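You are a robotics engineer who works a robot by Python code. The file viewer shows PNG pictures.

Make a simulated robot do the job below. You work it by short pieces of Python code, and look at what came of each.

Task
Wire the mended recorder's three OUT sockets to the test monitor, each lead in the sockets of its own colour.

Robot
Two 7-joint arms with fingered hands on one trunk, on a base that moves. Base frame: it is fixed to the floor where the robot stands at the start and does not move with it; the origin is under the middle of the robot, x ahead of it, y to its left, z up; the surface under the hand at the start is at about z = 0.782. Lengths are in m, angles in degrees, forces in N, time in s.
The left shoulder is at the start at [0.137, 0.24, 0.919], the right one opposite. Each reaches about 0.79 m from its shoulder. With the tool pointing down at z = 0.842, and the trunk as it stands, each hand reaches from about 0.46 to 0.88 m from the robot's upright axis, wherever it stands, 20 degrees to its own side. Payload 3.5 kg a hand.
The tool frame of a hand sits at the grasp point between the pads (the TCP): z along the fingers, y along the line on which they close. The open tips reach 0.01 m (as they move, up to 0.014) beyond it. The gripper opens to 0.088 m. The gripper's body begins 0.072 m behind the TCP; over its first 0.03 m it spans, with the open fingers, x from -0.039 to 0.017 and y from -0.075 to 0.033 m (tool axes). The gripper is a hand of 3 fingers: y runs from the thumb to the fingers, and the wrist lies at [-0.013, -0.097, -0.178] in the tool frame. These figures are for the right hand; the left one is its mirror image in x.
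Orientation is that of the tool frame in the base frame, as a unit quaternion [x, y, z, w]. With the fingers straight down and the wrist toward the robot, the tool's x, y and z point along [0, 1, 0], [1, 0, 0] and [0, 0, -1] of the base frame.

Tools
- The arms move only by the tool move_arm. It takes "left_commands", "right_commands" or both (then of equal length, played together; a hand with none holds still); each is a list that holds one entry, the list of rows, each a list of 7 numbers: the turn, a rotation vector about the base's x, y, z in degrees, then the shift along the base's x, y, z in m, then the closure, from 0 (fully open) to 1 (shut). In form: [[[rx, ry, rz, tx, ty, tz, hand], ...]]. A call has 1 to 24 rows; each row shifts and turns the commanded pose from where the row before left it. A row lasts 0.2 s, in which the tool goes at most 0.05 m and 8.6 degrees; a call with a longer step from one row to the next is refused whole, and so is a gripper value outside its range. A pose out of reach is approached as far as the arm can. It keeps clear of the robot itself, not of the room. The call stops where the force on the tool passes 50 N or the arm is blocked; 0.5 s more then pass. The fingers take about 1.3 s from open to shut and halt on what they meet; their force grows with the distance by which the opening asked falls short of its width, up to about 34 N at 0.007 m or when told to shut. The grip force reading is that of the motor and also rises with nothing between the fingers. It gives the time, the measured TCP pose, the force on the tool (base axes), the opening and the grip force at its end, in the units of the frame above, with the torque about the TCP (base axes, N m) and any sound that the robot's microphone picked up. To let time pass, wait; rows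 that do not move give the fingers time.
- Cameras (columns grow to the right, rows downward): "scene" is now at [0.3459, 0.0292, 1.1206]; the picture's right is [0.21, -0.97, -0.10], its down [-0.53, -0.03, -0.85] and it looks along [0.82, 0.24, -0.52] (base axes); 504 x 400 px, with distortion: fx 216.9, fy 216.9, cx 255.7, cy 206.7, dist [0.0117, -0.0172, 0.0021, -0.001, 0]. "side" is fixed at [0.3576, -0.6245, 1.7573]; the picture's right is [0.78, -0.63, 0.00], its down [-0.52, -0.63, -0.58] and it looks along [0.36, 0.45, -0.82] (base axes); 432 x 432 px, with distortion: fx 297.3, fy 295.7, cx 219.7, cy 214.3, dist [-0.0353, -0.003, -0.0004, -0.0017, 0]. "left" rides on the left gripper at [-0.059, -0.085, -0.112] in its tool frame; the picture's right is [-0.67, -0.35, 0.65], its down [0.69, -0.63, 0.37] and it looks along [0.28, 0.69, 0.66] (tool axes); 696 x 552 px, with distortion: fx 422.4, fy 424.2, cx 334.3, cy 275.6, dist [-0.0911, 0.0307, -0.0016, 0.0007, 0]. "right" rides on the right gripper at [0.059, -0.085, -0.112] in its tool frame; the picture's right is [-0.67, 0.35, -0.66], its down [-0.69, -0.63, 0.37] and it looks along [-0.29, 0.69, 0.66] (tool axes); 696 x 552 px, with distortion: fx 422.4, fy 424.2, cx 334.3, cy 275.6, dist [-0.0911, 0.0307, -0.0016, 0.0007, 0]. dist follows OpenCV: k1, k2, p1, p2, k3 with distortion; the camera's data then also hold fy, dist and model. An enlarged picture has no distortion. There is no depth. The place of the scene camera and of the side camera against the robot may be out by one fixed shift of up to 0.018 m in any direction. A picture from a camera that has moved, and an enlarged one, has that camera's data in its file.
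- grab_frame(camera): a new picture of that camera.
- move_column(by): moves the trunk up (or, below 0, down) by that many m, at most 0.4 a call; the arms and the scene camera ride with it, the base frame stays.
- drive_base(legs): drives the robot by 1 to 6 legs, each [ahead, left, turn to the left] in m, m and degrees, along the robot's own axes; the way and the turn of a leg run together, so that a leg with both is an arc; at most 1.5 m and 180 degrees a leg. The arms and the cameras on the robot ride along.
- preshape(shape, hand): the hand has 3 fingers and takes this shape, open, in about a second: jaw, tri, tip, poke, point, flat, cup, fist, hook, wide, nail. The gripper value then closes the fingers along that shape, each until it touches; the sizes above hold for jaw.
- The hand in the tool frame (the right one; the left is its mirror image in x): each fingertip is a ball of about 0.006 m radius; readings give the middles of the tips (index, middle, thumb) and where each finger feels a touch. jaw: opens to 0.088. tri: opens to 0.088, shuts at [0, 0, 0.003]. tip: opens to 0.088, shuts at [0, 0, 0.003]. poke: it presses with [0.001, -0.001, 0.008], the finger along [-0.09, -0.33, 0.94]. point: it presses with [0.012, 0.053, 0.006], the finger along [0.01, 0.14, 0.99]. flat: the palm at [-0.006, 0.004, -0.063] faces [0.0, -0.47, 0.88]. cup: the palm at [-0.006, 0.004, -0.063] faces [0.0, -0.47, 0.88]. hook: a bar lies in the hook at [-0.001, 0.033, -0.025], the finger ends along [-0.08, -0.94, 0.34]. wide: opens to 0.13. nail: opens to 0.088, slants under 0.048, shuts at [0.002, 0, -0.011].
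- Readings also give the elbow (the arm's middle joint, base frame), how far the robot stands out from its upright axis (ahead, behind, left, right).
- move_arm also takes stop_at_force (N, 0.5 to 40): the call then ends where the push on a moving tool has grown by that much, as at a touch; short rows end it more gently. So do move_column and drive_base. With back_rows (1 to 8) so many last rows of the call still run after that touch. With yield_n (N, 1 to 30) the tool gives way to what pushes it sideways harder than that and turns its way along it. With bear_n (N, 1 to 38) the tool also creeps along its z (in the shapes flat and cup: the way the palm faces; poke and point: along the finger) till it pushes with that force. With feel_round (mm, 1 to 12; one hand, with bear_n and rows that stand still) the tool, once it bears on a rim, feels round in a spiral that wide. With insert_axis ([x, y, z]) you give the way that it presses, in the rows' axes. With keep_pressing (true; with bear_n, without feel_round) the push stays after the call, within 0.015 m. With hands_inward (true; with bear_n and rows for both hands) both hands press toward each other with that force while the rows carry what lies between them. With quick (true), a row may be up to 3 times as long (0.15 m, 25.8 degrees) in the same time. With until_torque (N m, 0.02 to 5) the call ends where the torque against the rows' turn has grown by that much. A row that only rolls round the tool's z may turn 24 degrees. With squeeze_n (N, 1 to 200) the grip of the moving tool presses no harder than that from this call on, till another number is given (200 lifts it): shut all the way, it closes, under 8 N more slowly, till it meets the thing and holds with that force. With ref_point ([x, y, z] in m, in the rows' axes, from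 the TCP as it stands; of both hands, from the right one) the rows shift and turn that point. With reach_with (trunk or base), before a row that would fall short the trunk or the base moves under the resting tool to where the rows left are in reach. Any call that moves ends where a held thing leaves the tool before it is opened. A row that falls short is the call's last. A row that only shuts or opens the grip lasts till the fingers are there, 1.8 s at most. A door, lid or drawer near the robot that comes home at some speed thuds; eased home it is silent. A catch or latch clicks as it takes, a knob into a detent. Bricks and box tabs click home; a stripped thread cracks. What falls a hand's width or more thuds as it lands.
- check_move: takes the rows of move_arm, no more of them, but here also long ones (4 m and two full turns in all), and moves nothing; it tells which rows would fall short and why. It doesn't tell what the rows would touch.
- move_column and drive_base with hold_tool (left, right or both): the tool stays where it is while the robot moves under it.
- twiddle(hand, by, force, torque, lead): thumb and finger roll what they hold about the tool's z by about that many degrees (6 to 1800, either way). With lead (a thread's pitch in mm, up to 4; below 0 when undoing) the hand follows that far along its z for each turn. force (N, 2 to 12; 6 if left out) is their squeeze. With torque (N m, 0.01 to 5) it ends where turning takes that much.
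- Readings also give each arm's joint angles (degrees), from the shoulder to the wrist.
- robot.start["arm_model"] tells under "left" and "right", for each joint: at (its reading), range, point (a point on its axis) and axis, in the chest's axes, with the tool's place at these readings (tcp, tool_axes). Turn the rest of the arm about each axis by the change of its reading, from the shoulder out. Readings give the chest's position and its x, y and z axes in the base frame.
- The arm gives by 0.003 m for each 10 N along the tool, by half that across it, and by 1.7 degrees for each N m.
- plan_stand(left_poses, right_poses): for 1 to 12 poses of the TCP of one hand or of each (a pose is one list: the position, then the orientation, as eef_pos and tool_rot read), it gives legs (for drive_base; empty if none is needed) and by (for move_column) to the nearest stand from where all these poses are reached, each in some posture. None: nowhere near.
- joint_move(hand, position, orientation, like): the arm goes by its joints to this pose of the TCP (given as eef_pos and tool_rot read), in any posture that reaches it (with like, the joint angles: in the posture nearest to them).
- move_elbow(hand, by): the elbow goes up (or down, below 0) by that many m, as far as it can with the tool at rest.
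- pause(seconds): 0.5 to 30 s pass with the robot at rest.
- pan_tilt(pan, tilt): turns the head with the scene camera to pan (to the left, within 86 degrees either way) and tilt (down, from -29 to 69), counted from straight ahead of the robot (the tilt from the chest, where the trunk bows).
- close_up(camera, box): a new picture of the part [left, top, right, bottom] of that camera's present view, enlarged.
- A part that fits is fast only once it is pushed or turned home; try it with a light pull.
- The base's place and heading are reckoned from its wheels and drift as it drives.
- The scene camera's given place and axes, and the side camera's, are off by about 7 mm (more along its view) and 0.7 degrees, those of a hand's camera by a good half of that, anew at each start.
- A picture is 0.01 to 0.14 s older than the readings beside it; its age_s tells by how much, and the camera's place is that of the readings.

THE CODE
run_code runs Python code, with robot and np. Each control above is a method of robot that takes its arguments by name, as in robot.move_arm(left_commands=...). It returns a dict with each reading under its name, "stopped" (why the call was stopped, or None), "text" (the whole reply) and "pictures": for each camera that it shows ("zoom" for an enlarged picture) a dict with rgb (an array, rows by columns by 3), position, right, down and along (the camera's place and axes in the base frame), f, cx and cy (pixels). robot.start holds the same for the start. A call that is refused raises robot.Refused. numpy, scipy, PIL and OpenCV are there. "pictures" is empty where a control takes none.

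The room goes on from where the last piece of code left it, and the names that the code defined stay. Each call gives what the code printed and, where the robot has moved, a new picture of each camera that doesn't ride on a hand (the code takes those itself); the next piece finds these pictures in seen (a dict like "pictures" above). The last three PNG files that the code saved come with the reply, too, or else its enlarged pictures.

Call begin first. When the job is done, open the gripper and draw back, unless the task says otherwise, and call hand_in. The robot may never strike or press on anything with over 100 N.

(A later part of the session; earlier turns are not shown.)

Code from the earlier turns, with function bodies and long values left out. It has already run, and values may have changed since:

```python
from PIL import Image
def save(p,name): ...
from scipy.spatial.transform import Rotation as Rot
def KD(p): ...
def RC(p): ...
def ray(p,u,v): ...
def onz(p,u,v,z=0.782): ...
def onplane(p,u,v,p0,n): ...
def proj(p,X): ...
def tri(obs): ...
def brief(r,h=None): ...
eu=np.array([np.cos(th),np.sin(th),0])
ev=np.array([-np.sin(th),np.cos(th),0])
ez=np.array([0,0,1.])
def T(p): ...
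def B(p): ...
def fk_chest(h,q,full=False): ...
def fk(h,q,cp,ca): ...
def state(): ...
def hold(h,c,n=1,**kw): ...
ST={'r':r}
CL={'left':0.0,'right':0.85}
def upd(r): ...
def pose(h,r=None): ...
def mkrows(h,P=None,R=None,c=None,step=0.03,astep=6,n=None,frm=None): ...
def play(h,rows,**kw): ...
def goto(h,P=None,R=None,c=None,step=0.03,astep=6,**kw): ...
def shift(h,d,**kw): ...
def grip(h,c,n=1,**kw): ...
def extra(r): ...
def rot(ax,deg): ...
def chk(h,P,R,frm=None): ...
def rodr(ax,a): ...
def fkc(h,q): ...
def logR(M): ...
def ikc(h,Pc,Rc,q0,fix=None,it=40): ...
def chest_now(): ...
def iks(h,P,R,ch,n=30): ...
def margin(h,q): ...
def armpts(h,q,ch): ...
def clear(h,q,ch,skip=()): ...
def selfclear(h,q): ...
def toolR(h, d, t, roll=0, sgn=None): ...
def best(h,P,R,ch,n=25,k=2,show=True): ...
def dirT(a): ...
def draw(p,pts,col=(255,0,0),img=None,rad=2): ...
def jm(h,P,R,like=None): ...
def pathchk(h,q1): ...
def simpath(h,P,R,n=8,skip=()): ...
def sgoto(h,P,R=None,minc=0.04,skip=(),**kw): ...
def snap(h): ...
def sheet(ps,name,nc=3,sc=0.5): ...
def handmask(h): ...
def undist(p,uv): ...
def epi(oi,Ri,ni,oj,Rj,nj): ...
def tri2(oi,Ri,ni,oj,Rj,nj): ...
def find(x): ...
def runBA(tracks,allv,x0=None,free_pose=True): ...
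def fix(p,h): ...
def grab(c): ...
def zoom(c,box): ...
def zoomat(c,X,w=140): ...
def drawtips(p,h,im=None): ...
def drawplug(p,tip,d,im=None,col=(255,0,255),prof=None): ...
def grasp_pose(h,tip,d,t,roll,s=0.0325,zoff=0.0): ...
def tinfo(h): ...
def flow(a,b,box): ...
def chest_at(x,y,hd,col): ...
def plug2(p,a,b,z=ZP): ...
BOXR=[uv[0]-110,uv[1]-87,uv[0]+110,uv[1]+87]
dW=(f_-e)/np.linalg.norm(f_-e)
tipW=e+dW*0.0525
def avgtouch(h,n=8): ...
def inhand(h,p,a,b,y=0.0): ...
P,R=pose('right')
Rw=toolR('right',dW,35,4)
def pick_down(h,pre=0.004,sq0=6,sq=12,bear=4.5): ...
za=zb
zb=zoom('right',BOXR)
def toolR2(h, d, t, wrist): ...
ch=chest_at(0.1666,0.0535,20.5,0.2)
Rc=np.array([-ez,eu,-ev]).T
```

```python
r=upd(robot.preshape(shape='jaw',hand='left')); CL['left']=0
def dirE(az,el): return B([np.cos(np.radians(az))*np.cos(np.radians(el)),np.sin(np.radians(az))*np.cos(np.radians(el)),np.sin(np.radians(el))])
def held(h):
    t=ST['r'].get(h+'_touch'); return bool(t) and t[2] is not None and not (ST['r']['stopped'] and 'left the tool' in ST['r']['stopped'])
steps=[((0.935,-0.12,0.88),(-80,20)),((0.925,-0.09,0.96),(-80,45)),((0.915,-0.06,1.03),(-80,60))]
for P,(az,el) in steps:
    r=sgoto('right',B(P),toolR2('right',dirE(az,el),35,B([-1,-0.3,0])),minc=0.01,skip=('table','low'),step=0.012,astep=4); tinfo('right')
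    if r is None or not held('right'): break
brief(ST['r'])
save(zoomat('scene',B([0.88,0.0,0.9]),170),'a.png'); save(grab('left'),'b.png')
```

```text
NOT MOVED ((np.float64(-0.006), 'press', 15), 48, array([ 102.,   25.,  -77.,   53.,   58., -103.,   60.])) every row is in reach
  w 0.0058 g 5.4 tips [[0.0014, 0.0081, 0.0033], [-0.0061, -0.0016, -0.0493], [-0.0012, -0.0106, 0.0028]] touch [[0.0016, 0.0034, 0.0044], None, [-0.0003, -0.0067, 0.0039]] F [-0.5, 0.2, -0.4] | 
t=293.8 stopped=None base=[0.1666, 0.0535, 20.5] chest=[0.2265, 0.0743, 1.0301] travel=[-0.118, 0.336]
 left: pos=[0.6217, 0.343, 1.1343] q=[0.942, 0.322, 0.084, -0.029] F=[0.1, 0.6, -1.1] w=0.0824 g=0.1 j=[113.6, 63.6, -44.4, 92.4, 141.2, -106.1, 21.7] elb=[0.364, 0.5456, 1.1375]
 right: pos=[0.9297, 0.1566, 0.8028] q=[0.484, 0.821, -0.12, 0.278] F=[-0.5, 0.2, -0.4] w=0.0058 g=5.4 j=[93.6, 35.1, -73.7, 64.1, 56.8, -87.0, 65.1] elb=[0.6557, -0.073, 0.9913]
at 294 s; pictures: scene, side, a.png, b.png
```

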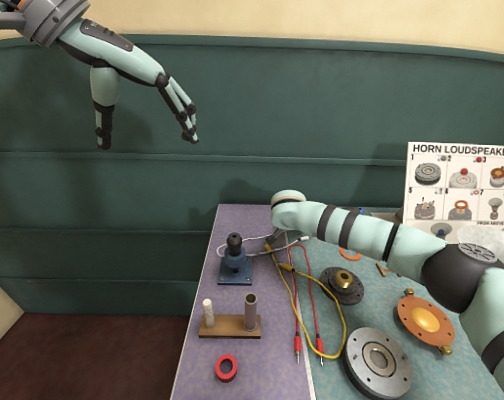

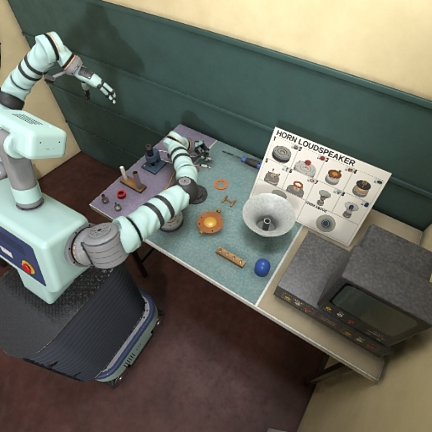

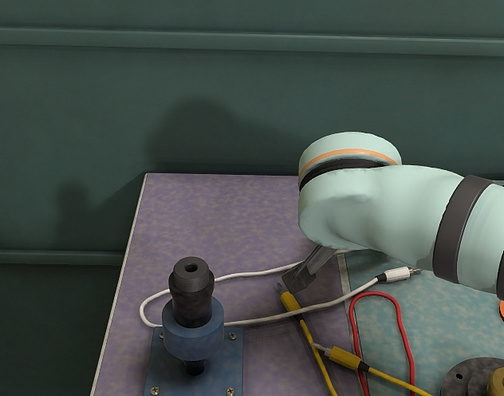

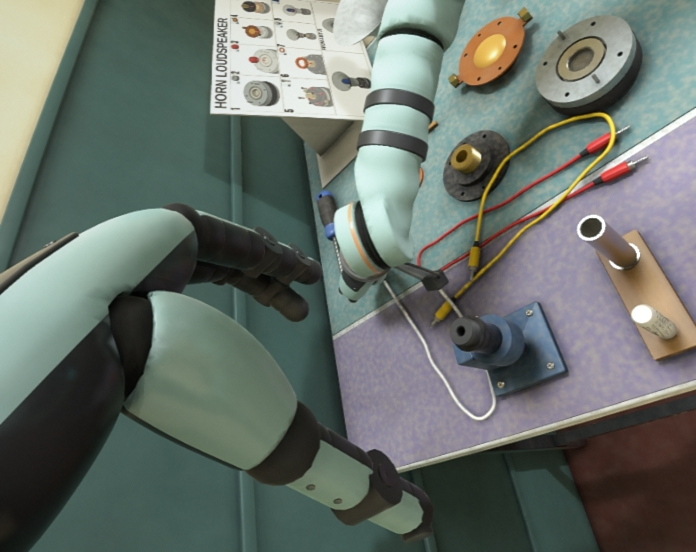

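```python
steps=[((0.935,-0.135,0.92),(-78,0)),((0.925,-0.11,1.0),(-78,15)),((0.915,-0.08,1.07),(-78,40))]
for P,(az,el) in steps:
    r=sgoto('right',B(P),toolR2('right',dirE(az,el),35,B([-1,-0.2,0])),minc=0.012,skip=('table','low'),step=0.012,astep=4); tinfo('right')
    if r is None or not held('right'): break
brief(ST['r'])
save(zoomat('scene',B([0.88,0.0,0.92]),170),'a.png'); save(grab('left'),'b.png'); save(zoom('right',BOXR),'c.png')
```

```text
w 0.0058 g 5.6 tips [[0.0011, 0.0066, 0.0028], [-0.0061, -0.0016, -0.0493], [-0.0012, -0.0106, 0.0028]] touch [[0.001, 0.0044, 0.0038], None, [-0.0005, -0.0075, 0.0055]] F [0.5, 0.0, -0.1] | right joints allow a turn about the tool's z of: [60.0, -50.0]
  w 0.0058 g 6.1 tips [[0.0011, 0.0066, 0.0028], [-0.0061, -0.0016, -0.0493], [-0.0012, -0.0106, 0.0028]] touch [[0.0012, 0.0033, 0.0039], None, [-0.0004, -0.0078, 0.0039]] F [-0.1, -0.2, 0.7] | right joints allow a turn about the tool's z of: [50.0, -40.0]
  w 0.0058 g 5.6 tips [[0.0011, 0.0066, 0.0028], [-0.0061, -0.0016, -0.0493], [-0.0008, -0.0098, 0.0018]] touch [[0.0005, 0.0032, 0.0035], None, [-0.0002, -0.0069, 0.0035]] F [-0.4, 0.1, -0.8] | right joints allow a turn about the tool's z of: [50.0, -30.0]
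t=300.8 stopped=None base=[0.1666, 0.0535, 20.5] chest=[0.2276, 0.074, 1.0316] travel=[-0.118, 0.336]
 left: pos=[0.6216, 0.3435, 1.1342] q=[0.942, 0.323, 0.084, -0.028] F=[0.5, -0.2, 0.2] w=0.0861 g=0.1 j=[113.3, 63.6, -44.4, 92.5, 141.0, -106.0, 21.6] elb=[0.3595, 0.5458, 1.1395]
 right: pos=[0.8949, 0.203, 1.0707] q=[0.399, 0.688, -0.309, 0.521] F=[-0.4, 0.1, -0.8] w=0.0058 g=5.6 j=[119.0, 18.9, -76.6, 44.9, 62.0, -118.7, 44.8] elb=[0.6113, 0.0353, 1.1007]
at 302 s; pictures: scene, side, a.png, b.png, c.png
```

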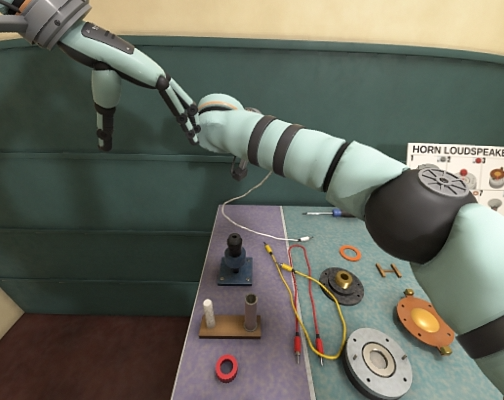

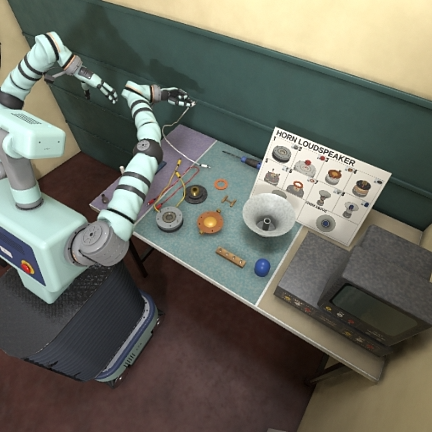

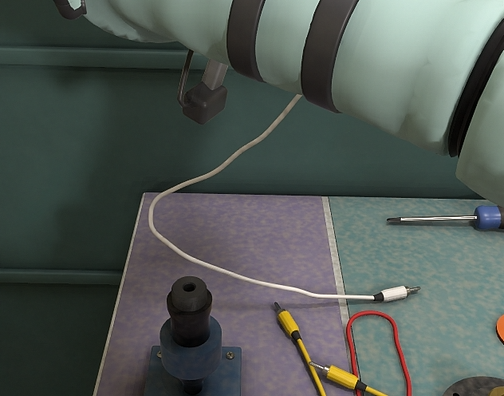

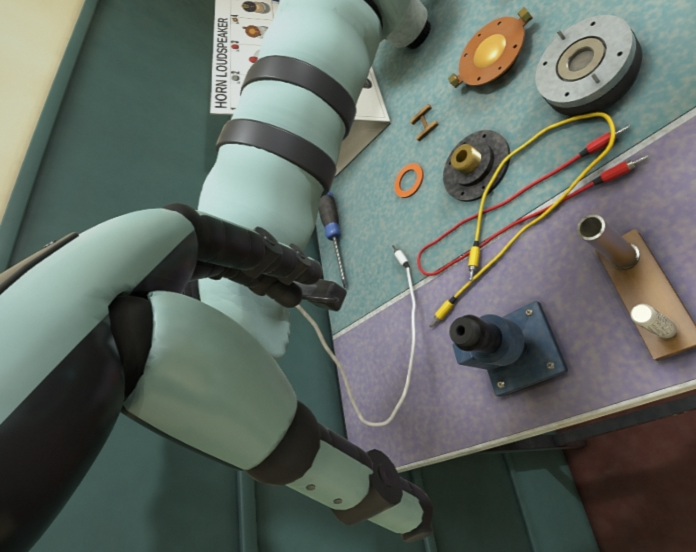

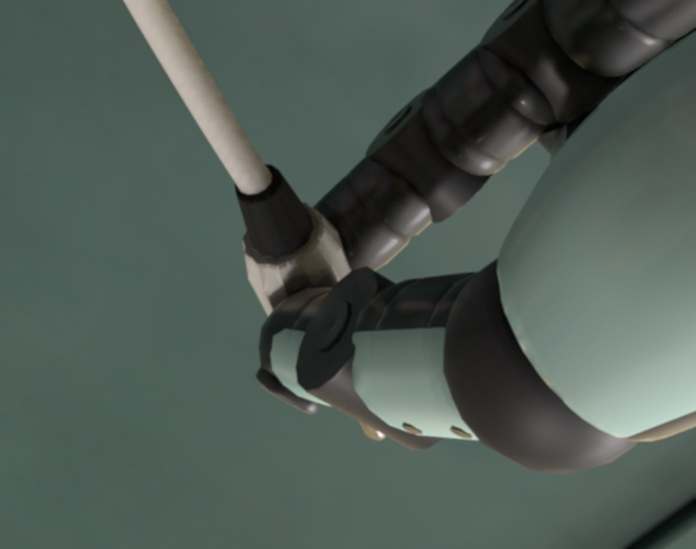

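```python
zs=zoomat('scene',B([0.88,0.0,0.92]),170); lp=grab('left')
def curve3(pa,A,pb,Bp,n=200):
    # for each point of A, the point on the polyline Bp that fits best
    Bp=np.array(Bp,float); s=np.r_[0,np.cumsum(np.linalg.norm(np.diff(Bp,axis=0),axis=1))]; ss=np.linspace(0,s[-1],n)
    Q=np.c_[np.interp(ss,s,Bp[:,0]),np.interp(ss,s,Bp[:,1])]; nb=undist(pb,Q); out=[]
    for a in A:
        na=np.repeat(undist(pa,[a]),n,0); args=(np.array(pa['position']),RC(pa),na,np.array(pb['position']),RC(pb),nb)
        e=epi(*args); X,_,_=tri2(*args); k=np.where(np.sign(e[1:])!=np.sign(e[:-1]))[0]
        if len(k)==0: k=[np.argmin(np.abs(e))]
        print(a,[(np.round(T(X[i]),3).tolist(),np.round(Q[i]).tolist(),round(e[i],1)) for i in k])
curve3(zs,[(298,97),(240,155),(200,178),(160,193),(150,215),(160,240),(185,257),(250,282),(320,296),(378,296)],lp,[(299,306),(322,336),(343,376),(357,411),(366,423),(385,423),(399,405),(409,378),(414,335),(413,295),(407,266)])
```

```text
(298, 97) [([0.909, -0.029, 0.989], [299.0, 306.0], np.float64(14.0))]
(240, 155) [([0.908, 0.013, 0.946], [326.0, 344.0], np.float64(-0.3))]
(200, 178) [([0.921, 0.049, 0.914], [346.0, 382.0], np.float64(-0.6))]
(160, 193) [([0.924, 0.086, 0.894], [363.0, 418.0], np.float64(-0.2)), ([0.726, 0.053, 1.032], [409.0, 274.0], np.float64(0.1))]
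(150, 215) [([0.91, 0.095, 0.88], [383.0, 423.0], np.float64(-0.1)), ([0.761, 0.066, 0.99], [414.0, 326.0], np.float64(0.1))]
(160, 240) [([0.836, 0.074, 0.912], [409.0, 379.0], np.float64(-1.8))]
(185, 257) [([0.869, 0.059, 0.867], [409.0, 379.0], np.float64(-2.7))]
(250, 282) [([1.174, 0.0, 0.556], [391.0, 415.0], np.float64(-0.2)), ([0.907, 0.002, 0.801], [412.0, 352.0], np.float64(0.1))]
(320, 296) [([2.154, -0.266, -0.411], [371.0, 423.0], np.float64(-0.0)), ([0.872, -0.062, 0.816], [413.0, 294.0], np.float64(0.4))]
(378, 296) [([4.672, -1.195, -2.813], [356.0, 408.0], np.float64(-0.2))]
at 302 s; pictures: 488_zoom.png
```

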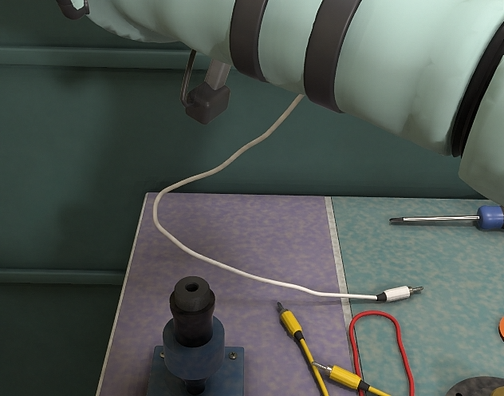

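```python
Rcap=rot(eu,15)@Rc
print(T(Rcap[:,2]),T(Rcap[:,0]))
Rmid=Rot.from_rotvec(0.5*Rot.from_matrix(Rcap@pose('left')[1].T).as_rotvec()).as_matrix()@pose('left')[1]
r=sgoto('left',B([0.78,0.24,1.02]),Rmid,minc=0.03,step=0.04,astep=8)
if r: r=sgoto('left',B([0.90,0.16,0.895]),Rcap,minc=0.02,step=0.04,astep=8)
brief(ST['r']); tinfo('right')
lp=grab('left'); Image.fromarray(drawtips(lp,'left',draw(lp,[B([0.91,0.095,0.88]),B([0.924,0.086,0.894]),B([0.921,0.049,0.914])]))).save('a.png')
zs=zoomat('scene',B([0.88,0.08,0.92]),130); save(zs,'b.png')
```

```text
[ 0.     -0.9659 -0.2588] [-0.      0.2588 -0.9659]
t=306.0 stopped=None base=[0.1666, 0.0535, 20.5] chest=[0.2268, 0.0745, 1.0307] travel=[-0.118, 0.336]
 left: pos=[0.808, 0.4267, 0.8927] q=[0.466, 0.642, -0.36, 0.491] F=[0.6, 0.1, 0.1] w=0.0861 g=0.1 j=[70.4, 45.8, -36.8, 61.2, 137.2, -44.1, 25.9] elb=[0.3724, 0.5353, 0.923]
 right: pos=[0.8952, 0.2032, 1.0707] q=[0.399, 0.688, -0.309, 0.521] F=[-0.5, -1.3, -0.1] w=0.003 g=4.7 j=[119.0, 19.0, -76.5, 45.1, 62.1, -118.9, 44.9] elb=[0.6129, 0.0375, 1.0999]
  w 0.003 g 4.7 tips [[0.0008, 0.0068, 0.004], [-0.0061, -0.0016, -0.0493], [-0.001, -0.009, 0.0031]] touch [[0.0003, 0.0042, 0.0041], None, [0.0006, -0.0055, 0.0049]] F [-0.5, -1.3, -0.1] | left joints allow a turn about the tool's z of: [40.0, -80.0]
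at 306 s; pictures: scene, side, a.png, b.png
```

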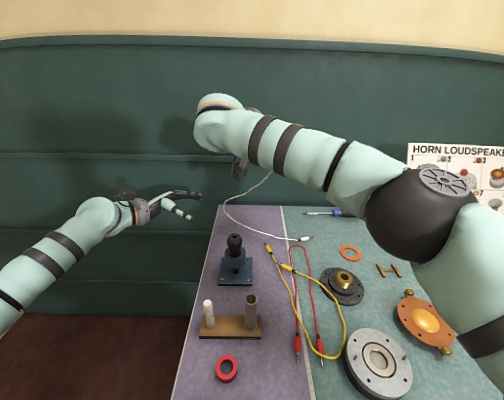

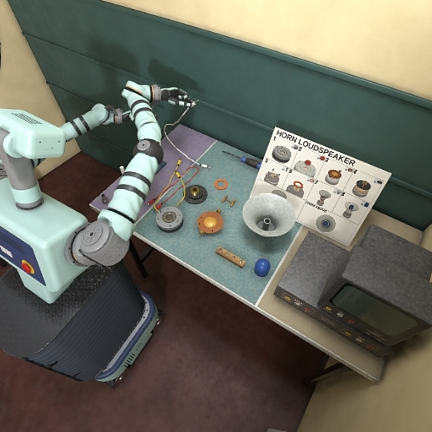

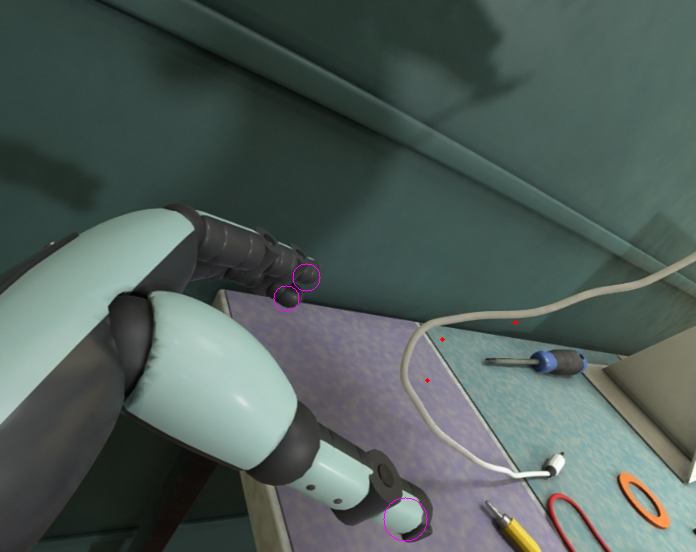

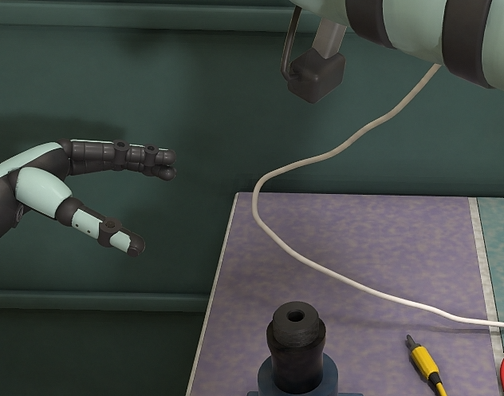

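```python
Xa,e=tri([(lp,405,368),(zs,255,205)]); print(T(Xa),e)
Pt=Xa+Rcap[:,2]*0.028
r=sgoto('left',Pt,Rcap,minc=0.008,step=0.03)
a=grab('left')
if r: grip('left',1.0,n=1,squeeze_n=20); tinfo('left')
tinfo('right')
sheet([a,grab('left')],'a.png',2,0.9); save(zoomat('scene',B([0.88,0.08,0.92]),130),'b.png')
```

```text
[0.9302 0.089  0.8732] [0.0055, 0.0055]
  w 0.0001 g 15.5 tips [[-0.0048, 0.001, 0.0035], [0.0093, -0.0005, 0.0025], [0.0002, -0.0069, 0.0024]] touch None F [0.13, -0.06, 0.06] | left joints allow a turn about the tool's z of: [20.0, -60.0]
  w 0.003 g 6.0 tips [[0.0008, 0.0068, 0.004], [-0.0061, -0.0016, -0.0493], [-0.001, -0.009, 0.0031]] touch [[0.0012, 0.0036, 0.0042], None, [0.0003, -0.0056, 0.0051]] F [0.03, 0.06, -0.32] | left joints allow a turn about the tool's z of: [20.0, -60.0]
at 311 s; pictures: scene, side, a.png, b.png
```

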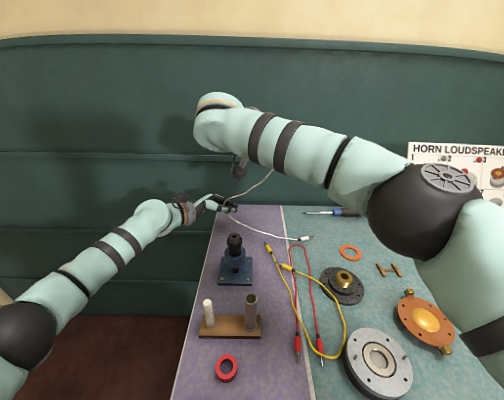

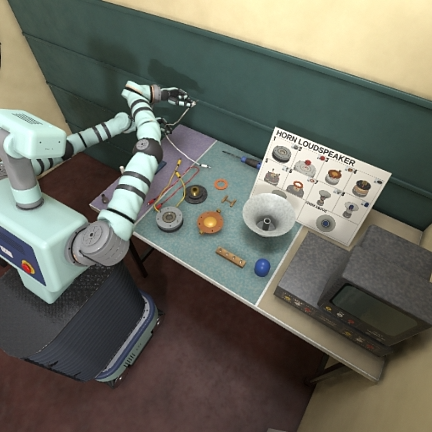

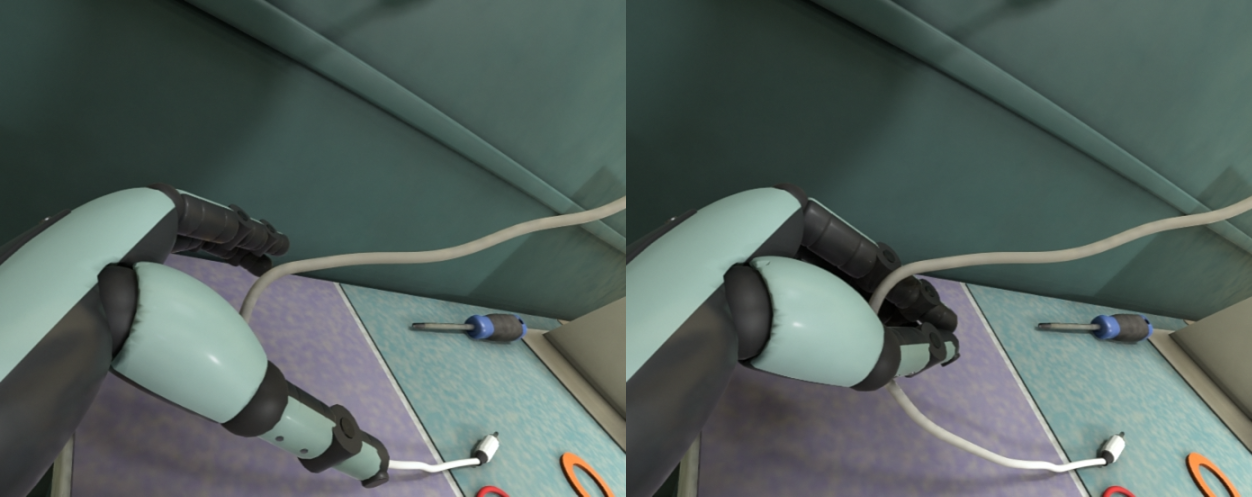

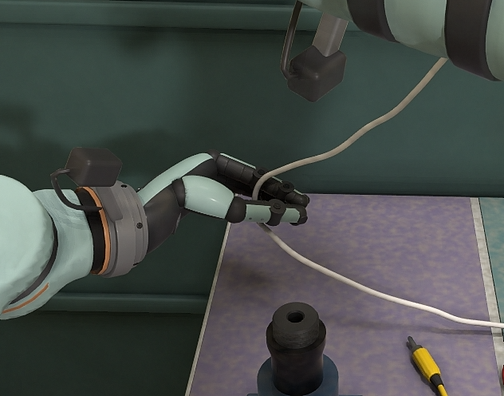

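```python
steps=[((0.925,-0.13,0.99),(-78,12)),((0.94,-0.15,0.90),(-78,0)),((0.95,-0.15,0.812),(-78,0))]
for P,(az,el) in steps:
    r=sgoto('right',B(P),toolR2('right',dirE(az,el),35,B([-1,-0.2,0])),minc=0.008,skip=('table','low'),step=0.025,astep=6); tinfo('right')
    if r is None or not held('right'): break
else:
    r=shift('right',[0,0,-0.024],step=0.002,stop_at_force=2.0)
    grip('right',0.72,n=2,squeeze_n=200); shift('right',[0,0,0.06],step=0.015)
brief(ST['r']); save(grab('left'),'a.png'); save(grab('right'),'b.png')
```

```text
w 0.003 g 5.3 tips [[0.0008, 0.0068, 0.004], [-0.0061, -0.0016, -0.0493], [-0.0015, -0.0097, 0.0031]] touch [[0.0014, 0.0036, 0.0038], None, [0.0002, -0.0049, 0.005]] F [0.9, -0.6, -0.3] | right joints allow a turn about the tool's z of: [60.0, -50.0]
  w 0.0031 g 5.5 tips [[0.0017, 0.0067, 0.0028], [-0.0061, -0.0016, -0.0493], [-0.0011, -0.0103, 0.0032]] touch [[0.0008, 0.0028, 0.0035], None, [0.0005, -0.0057, 0.0052]] F [-0.4, 0.1, 0.5] | right joints allow a turn about the tool's z of: [60.0, -50.0]
STOPPED stopped in row 4 (right hand): the held thing left the tool; the commanded pose is now the measured one
  w 0.0 g 6.8 tips [[0.0021, 0.0047, 0.0047], [-0.0067, -0.0036, -0.0399], [-0.0017, -0.0044, 0.0027]] touch None F [0.9, 0.2, -0.2] | right joints allow a turn about the tool's z of: [50.0, -40.0] | stopped in row 4 (right hand): the held thing left the tool; the commanded pose is now the measured one
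t=316.7 stopped=stopped in row 4 (right hand): the held thing left the tool; the commanded pose is now the measured one base=[0.1666, 0.0535, 20.5] chest=[0.2283, 0.0746, 1.0288] travel=[-0.117, 0.337]
 left: pos=[0.8672, 0.3438, 0.8681] q=[0.465, 0.643, -0.36, 0.491] F=[0.1, -0.1, -0.4] w=0.0001 g=20.3 j=[77.6, 31.8, -41.1, 48.9, 133.1, -37.8, 21.4] elb=[0.434, 0.4757, 0.9175]
 right: pos=[0.95, 0.1485, 0.8138] q=[0.477, 0.826, -0.151, 0.261] F=[0.9, 0.2, -0.2] w=0.0 g=6.8 j=[95.2, 33.1, -70.9, 55.4, 60.4, -85.4, 55.3] elb=[0.6542, -0.0614, 0.9955]
at 317 s; pictures: scene, side, a.png, b.png
```

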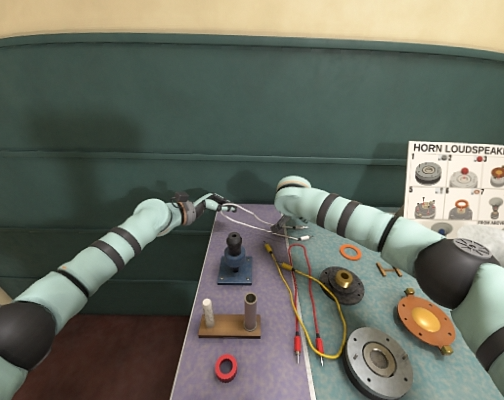

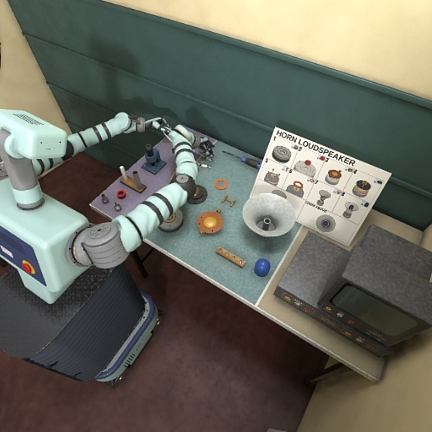

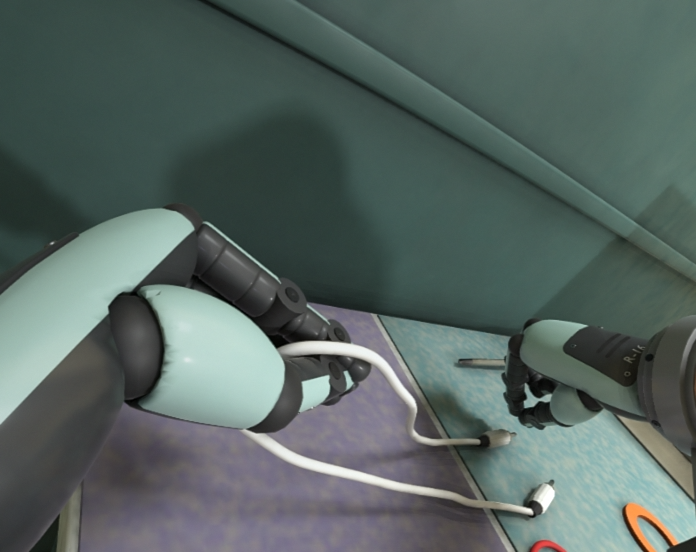

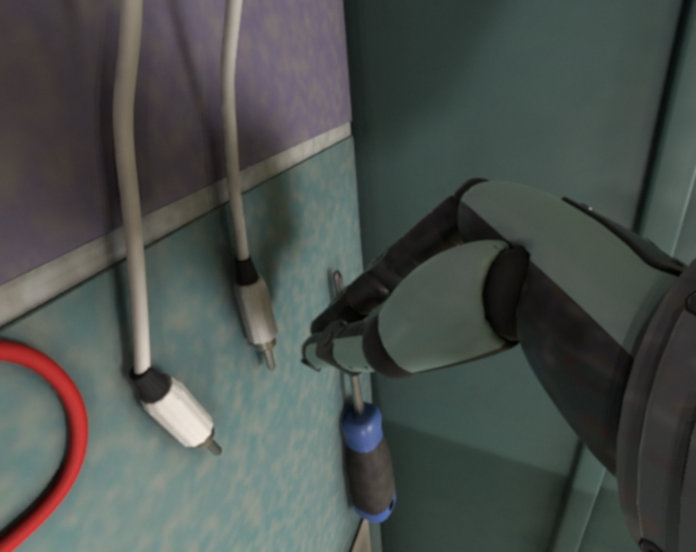

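```python
grip('right',0.6,n=1,squeeze_n=200)
shift('right',B([0,-0.01,0.12]),step=0.03)
r=sgoto('right',B([0.68,-0.27,1.08]),toolR('right',dirT(-25),30),minc=0.03,step=0.04,astep=8)
r=upd(robot.preshape(shape='jaw',hand='right')); CL['right']=0
ims=[]
r=sgoto('left',B([0.92,0.02,0.96]),rot(eu,30)@Rc,minc=0.008,step=0.015,astep=4); ims.append(zoomat('scene',B([0.9,-0.04,0.92]),170))
if r:
    r=upd(robot.move_column(by=0.05,hold_tool='left')); print(extra(r))
    r=sgoto('left',B([0.905,-0.02,1.04]),rot(eu,40)@Rc,minc=0.02,step=0.012,astep=4); ims.append(zoomat('scene',B([0.9,-0.04,0.92]),170))
brief(ST['r']); sheet(ims,'a.png',2,1); save(grab('right'),'b.png')
```

```text
t=329.0 stopped=None base=[0.1666, 0.0535, 20.5] chest=[0.2044, 0.0632, 1.086] travel=[-0.167, 0.287]
 left: pos=[0.8667, 0.2562, 1.0421] q=[0.536, 0.732, -0.245, 0.342] F=[0.3, 0.0, 1.0] w=0.0001 g=20.4 j=[104.0, 33.1, -73.0, 52.3, 114.0, -40.9, 61.7] elb=[0.4462, 0.4389, 1.1266]
 right: pos=[0.7293, -0.0517, 1.132] q=[0.061, 0.964, -0.017, 0.258] F=[-0.3, 0.5, -0.4] w=0.0877 g=0.0 j=[74.4, 97.7, -24.7, 116.3, 126.7, -82.8, -0.8] elb=[0.518, -0.3681, 1.1646]
at 330 s; pictures: scene, side, a.png, b.png
```

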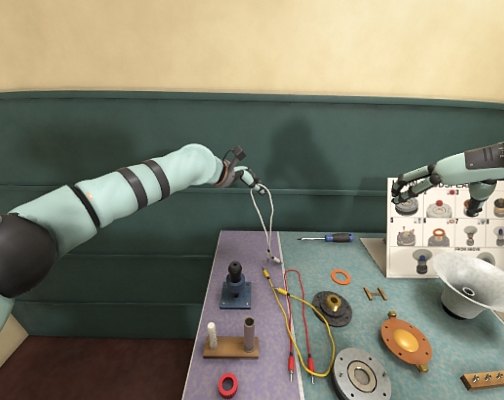

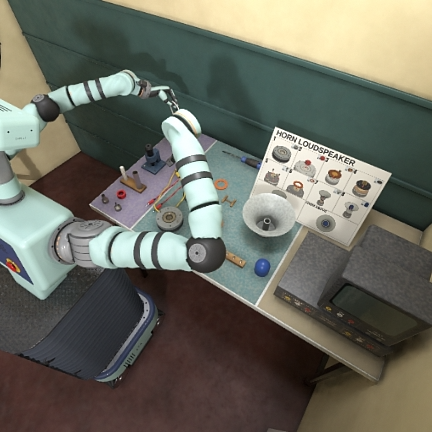

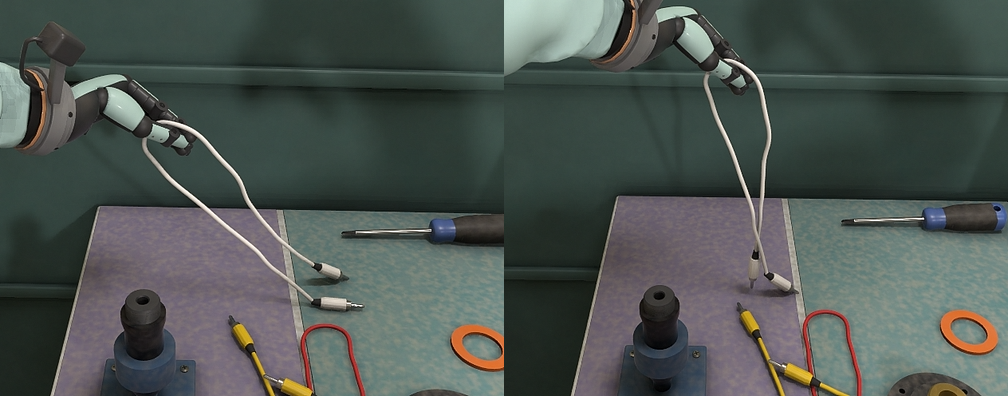

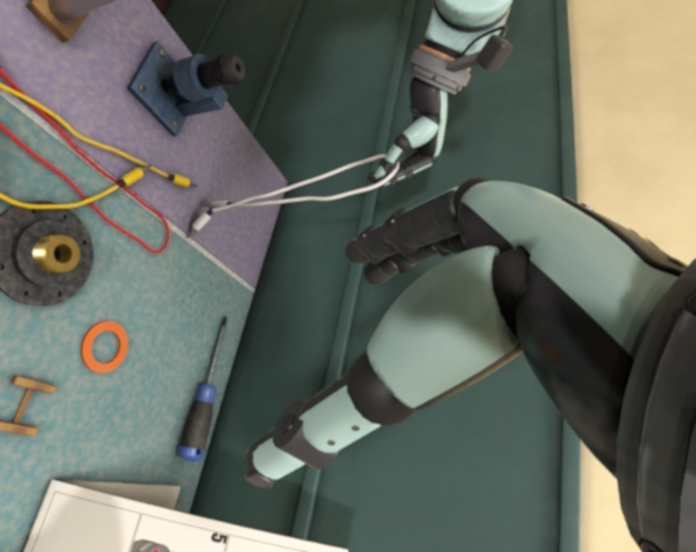

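```python
r=sgoto('left',B([0.90,-0.03,1.10]),rot(eu,45)@Rc,minc=0.02,step=0.012,astep=4)
r=upd(robot.move_column(by=0.14)); brief(r); print(extra(r))
r=sgoto('left',B([0.70,-0.04,1.28]),rot(ez,-20)@rot(eu,50)@Rc,minc=0.02,step=0.015,astep=4)
upd(robot.pan_tilt(pan=-3,tilt=20)); upd(robot.pause(seconds=3))
brief(ST['r']); save(zoomat('scene',pose('left')[0]-[0,0,0.14],250),'a.png'); save(grab('right'),'b.png'); save(grab('left'),'c.png')
```

```text
t=334.2 stopped=None base=[0.1665, 0.0535, 20.5] chest=[0.1838, 0.0553, 1.1458] travel=[-0.221, 0.234]
 left: pos=[0.8671, 0.2487, 1.151] q=[0.545, 0.746, -0.227, 0.308] F=[0.6, 1.0, 0.5] w=0.0001 g=19.9 j=[107.7, 18.7, -64.8, 23.6, 121.9, -57.4, 50.0] elb=[0.4437, 0.3571, 1.217]
 right: pos=[0.7297, -0.0514, 1.1843] q=[0.061, 0.964, -0.016, 0.257] F=[0.0, -0.8, 0.8] w=0.0877 g=0.0 j=[71.4, 91.2, -26.8, 113.1, 123.0, -84.5, -0.9] elb=[0.5156, -0.3618, 1.2159]
left hand out of reach, approached as far as the arm can: row 1
t=342.4 stopped=None base=[0.1666, 0.0535, 20.5] chest=[0.1847, 0.056, 1.143] travel=[-0.221, 0.234]
 left: pos=[0.6782, 0.1773, 1.2809] q=[0.676, 0.651, -0.248, 0.24] F=[0.0, 0.6, 0.1] w=0.0001 g=20.5 j=[119.0, 47.8, -67.6, 78.2, 132.4, -67.6, 72.2] elb=[0.3673, 0.4623, 1.3001]
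 right: pos=[0.729, -0.0495, 1.1861] q=[0.061, 0.964, -0.015, 0.259] F=[0.5, 0.2, 0.7] w=0.0877 g=0.0 j=[73.2, 91.9, -28.2, 112.9, 123.7, -84.3, -1.2] elb=[0.5172, -0.3655, 1.2165]
at 342 s; pictures: scene, side, a.png, b.png, c.png
```

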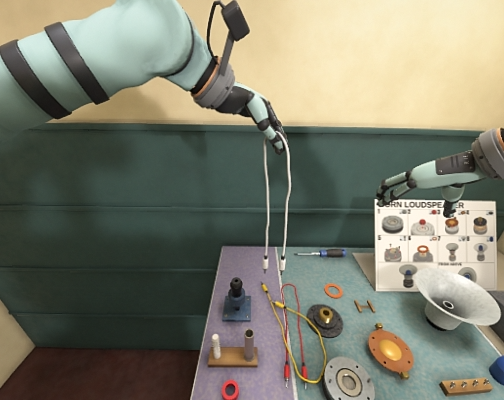

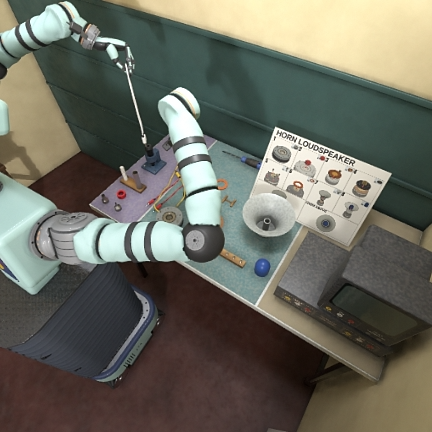

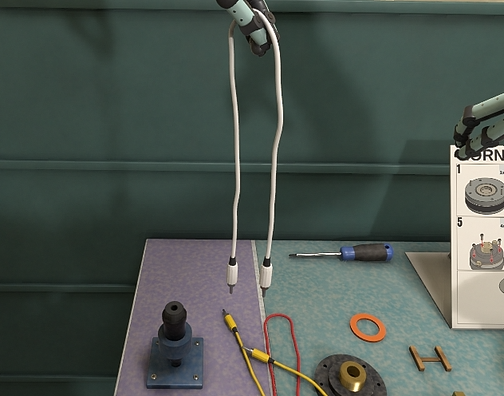

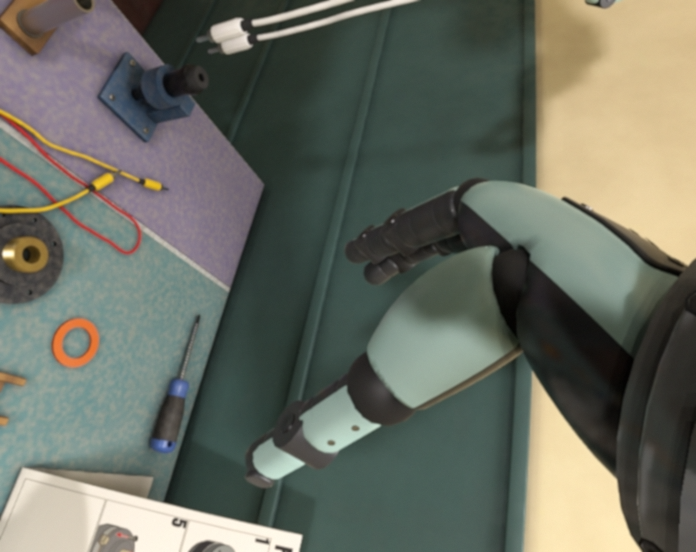

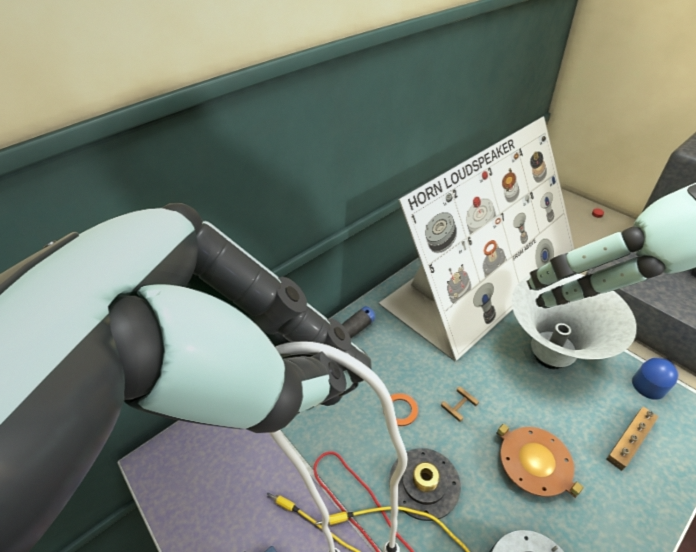

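```python
sc=zoomat('scene',pose('left')[0]-[0,0,0.27],84); rp=grab('right')
Xp,e=tri([(rp,197,39),(grab('scene'),283,276)]); print(T(Xp),e)
Ra=toolR2('right',-ez,30,B([-1,-0.35,0])); print(T(Ra[:,2]),T(Ra[:,0]))
Pa=Xp+ez*0.033
o=best('right',Pa,Ra,chest_now(),n=20,k=4)
print(simpath('right',Pa-Ra[:,2]*0.08,Ra),chk('right',Pa-Ra[:,2]*0.08,Ra))
```

```text
[ 0.6773 -0.0587  1.033 ] [0.004, 0.004]
[-0.2861  0.8174 -0.5   ] [-0.1652  0.4719  0.866 ]
    right [  69.   72.  -55.  111.  -77.   32. -143.] m 29 (np.float64(0.176), 'poster', 9) self 0.225 elb [ 0.46 -0.47  1.14]
    right [  49.   51.  -21.  110. -108.   63. -144.] m 28 (np.float64(0.125), 'low', 4) self 0.218 elb [ 0.46 -0.43  1.02]
    right [ 112.   75. -111.  112.   14.   15.  147.] m 25 (np.float64(0.176), 'poster', 9) self 0.212 elb [ 0.46 -0.44  1.26]
    right [  78.   75.  -68.  112.  -65.   25. -148.] m 24 (np.float64(0.176), 'poster', 9) self 0.223 elb [ 0.46 -0.46  1.17]
((np.float64(0.152), 'poster', 10), 28, array([ 62.,  74., -39., 103., 136., -49.,  47.])) every row is in reach
right fingertips at the last pose, as now bent (base frame): [[0.741, 0.129, 1.109], [0.746, 0.125, 1.096], [0.664, 0.066, 1.105]]
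at 342 s; pictures: scene, side, 544_zoom.png
```

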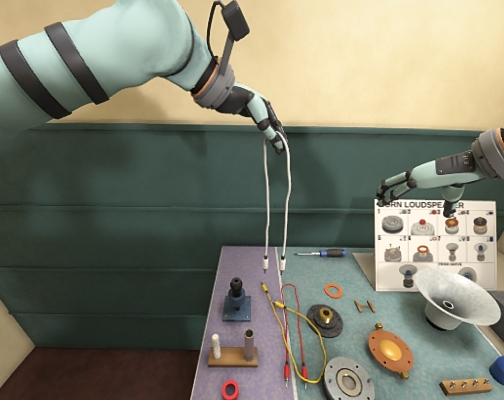

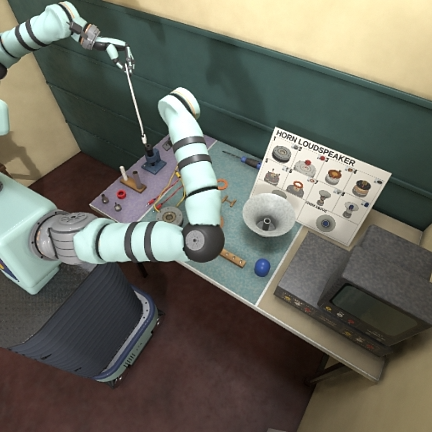

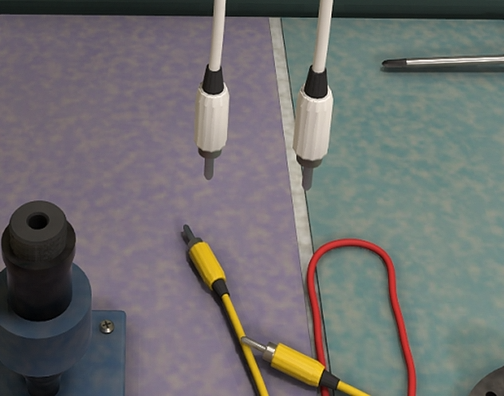

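```python
Ra=toolR2('right',-ez,30,B([-1,0.15,0]))
r=sgoto('right',Pa-Ra[:,2]*0.09+Ra[:,1]*0.0,Ra,step=0.03); upd(robot.pause(seconds=1))
za=zoomat('right',Pa,160); save(za,'a.png'); brief(ST['r'],'right')
grip('right',0.65,n=1)
r=sgoto('right',Pa-Ra[:,2]*0.035,Ra,step=0.02); upd(robot.pause(seconds=1))
zb=zoomat('right',Pa,220); save(zb,'b.png')
zc=zoomat('scene',Pa,60); Image.fromarray(drawtips(zc,'right')).save('c.png')
```

```text
t=348.3 stopped=None base=[0.1666, 0.0535, 20.5] chest=[0.1846, 0.0561, 1.143] travel=[-0.221, 0.234]
 right: pos=[0.6758, 0.0745, 1.1105] q=[0.561, 0.66, 0.324, -0.381] F=[0.1, 0.2, 0.1] w=0.0877 g=0.1 j=[54.1, 89.2, -34.5, 131.7, 73.9, -38.7, 119.0] elb=[0.5146, -0.3733, 1.1723]
at 352 s; pictures: scene, side, a.png, b.png, c.png
```

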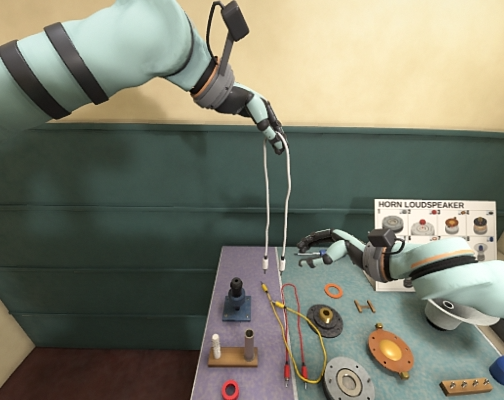

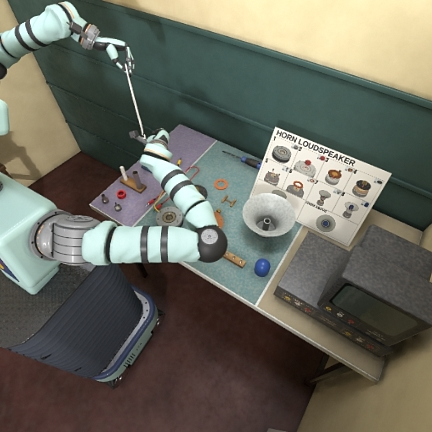

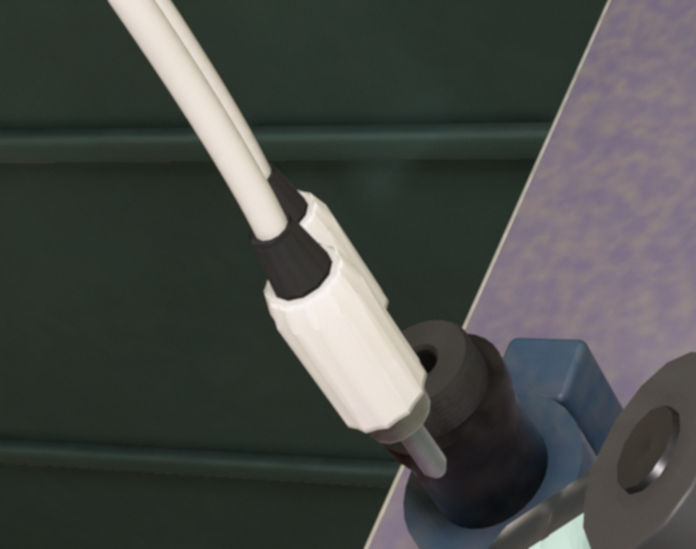

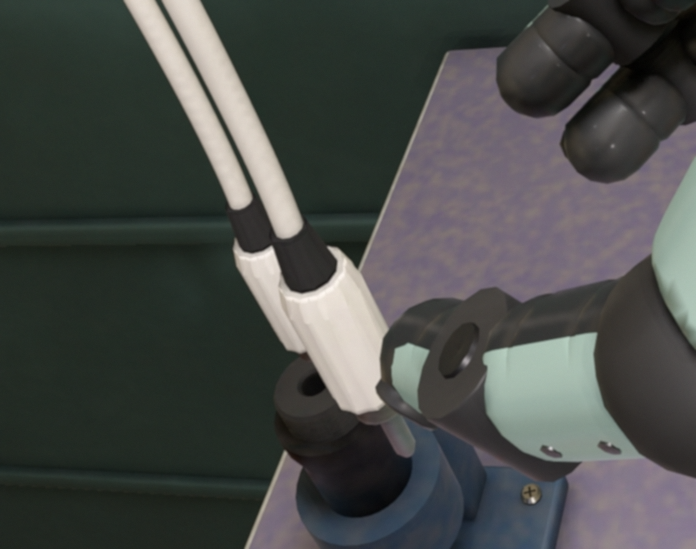

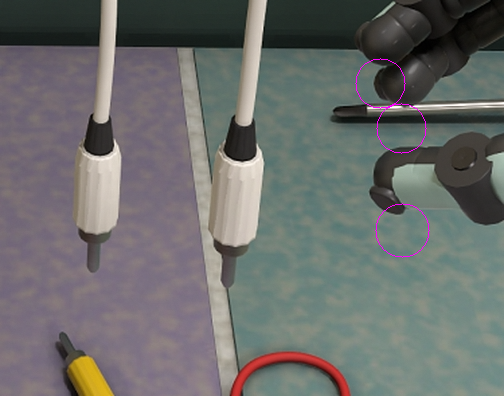

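```python
tp,e1=tri([(za,438,472),(zb,408,451)]); en,e2=tri([(za,269,229),(zb,287,230)]); print(T(tp),T(en),np.linalg.norm(tp-en),e1,e2)
def shifted(p,X,uv):
    q=dict(p); d=np.array(uv,float)-np.atleast_2d(proj(p,X)); d=np.atleast_2d(d).mean(0); q['cx']=p['cx']+d[0]; q['cy']=p['cy']+d[1]; print('shift',d); return q
def tipsW(h):
    P,R=pose(h); return P+np.array(ST['r'][h+'_fingertips'])@R.T
zc2=shifted(zc,tipsW('right'),[(382,38),(398,78),(400,176)])
tp,e1=tri([(za,438,472),(zb,408,451),(zc2,228,285)]); en,e2=tri([(za,269,229),(zb,287,230),(zc2,243,120)]); print(T(tp),T(en),np.linalg.norm(tp-en),e1,e2)
```

```text
[ 0.6734 -0.0547  1.0276] [ 0.6733 -0.0546  1.0787] 0.05105782518747116 [0.0003, 0.0003] [0.0001, 0.0001]
shift [ -1.6407 -50.3278]
[ 0.6739 -0.0542  1.0268] [ 0.6737 -0.0544  1.0787] 0.051880058684133604 [0.0003, 0.0003, 0.0] [0.0002, 0.0003, 0.0005]
at 352 s; pictures: none, as the robot has not moved
```

```python
def airgrasp(h,tp,d,R,s=0.0325,cz=0.0024):
    sg=-1 if h=='right' else 1
    return tp-d*s-R@np.array([0.0012*sg,0,cz])
dp=(tp-en)/np.linalg.norm(tp-en)
Pa=airgrasp('right',tp,dp,Ra)
P0,_=pose('right'); shift('right',Pa-P0,step=0.01)
a=zoom('right',BOXR)
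r=grip('right',1.0,n=4,squeeze_n=6); tinfo('right')
b=zoom('right',BOXR); c=zoomat('scene',Pa,50)
avgtouch('right',20); d_=zoom('right',BOXR); e_=zoomat('scene',Pa,50)
print(flow(b,d_,(220,100,380,280)))
sheet([a,b,d_],'a.png',3,0.66); sheet([c,e_],'b.png',2,1)
```

```text
w 0.0036 g 5.8 tips [[0.0051, 0.01, 0.0038], [-0.0098, 0.0077, 0.0026], [0.0003, -0.0083, 0.0035]] touch [[0.0056, 0.0066, 0.0031], [-0.0079, 0.005, 0.0062], [0.0001, -0.0039, 0.0042]] F [0.09, -0.1, -0.03] | right joints allow a turn about the tool's z of: [50.0, -360.0]
  touch [[0.0045, 0.0062, 0.0031], [-0.0073, 0.0044, 0.006], [0.0, -0.0049, 0.0034]] tips [[0.0049, 0.0099, 0.0037], [-0.0091, 0.008, 0.003], [0.0003, -0.0083, 0.0035]] F [-0.06  0.01  0.07] g 5.8
((0.7070477154374544, -0.7417483194274723), 0.4404170510503981)
at 366 s; pictures: scene, side, a.png, b.png
```

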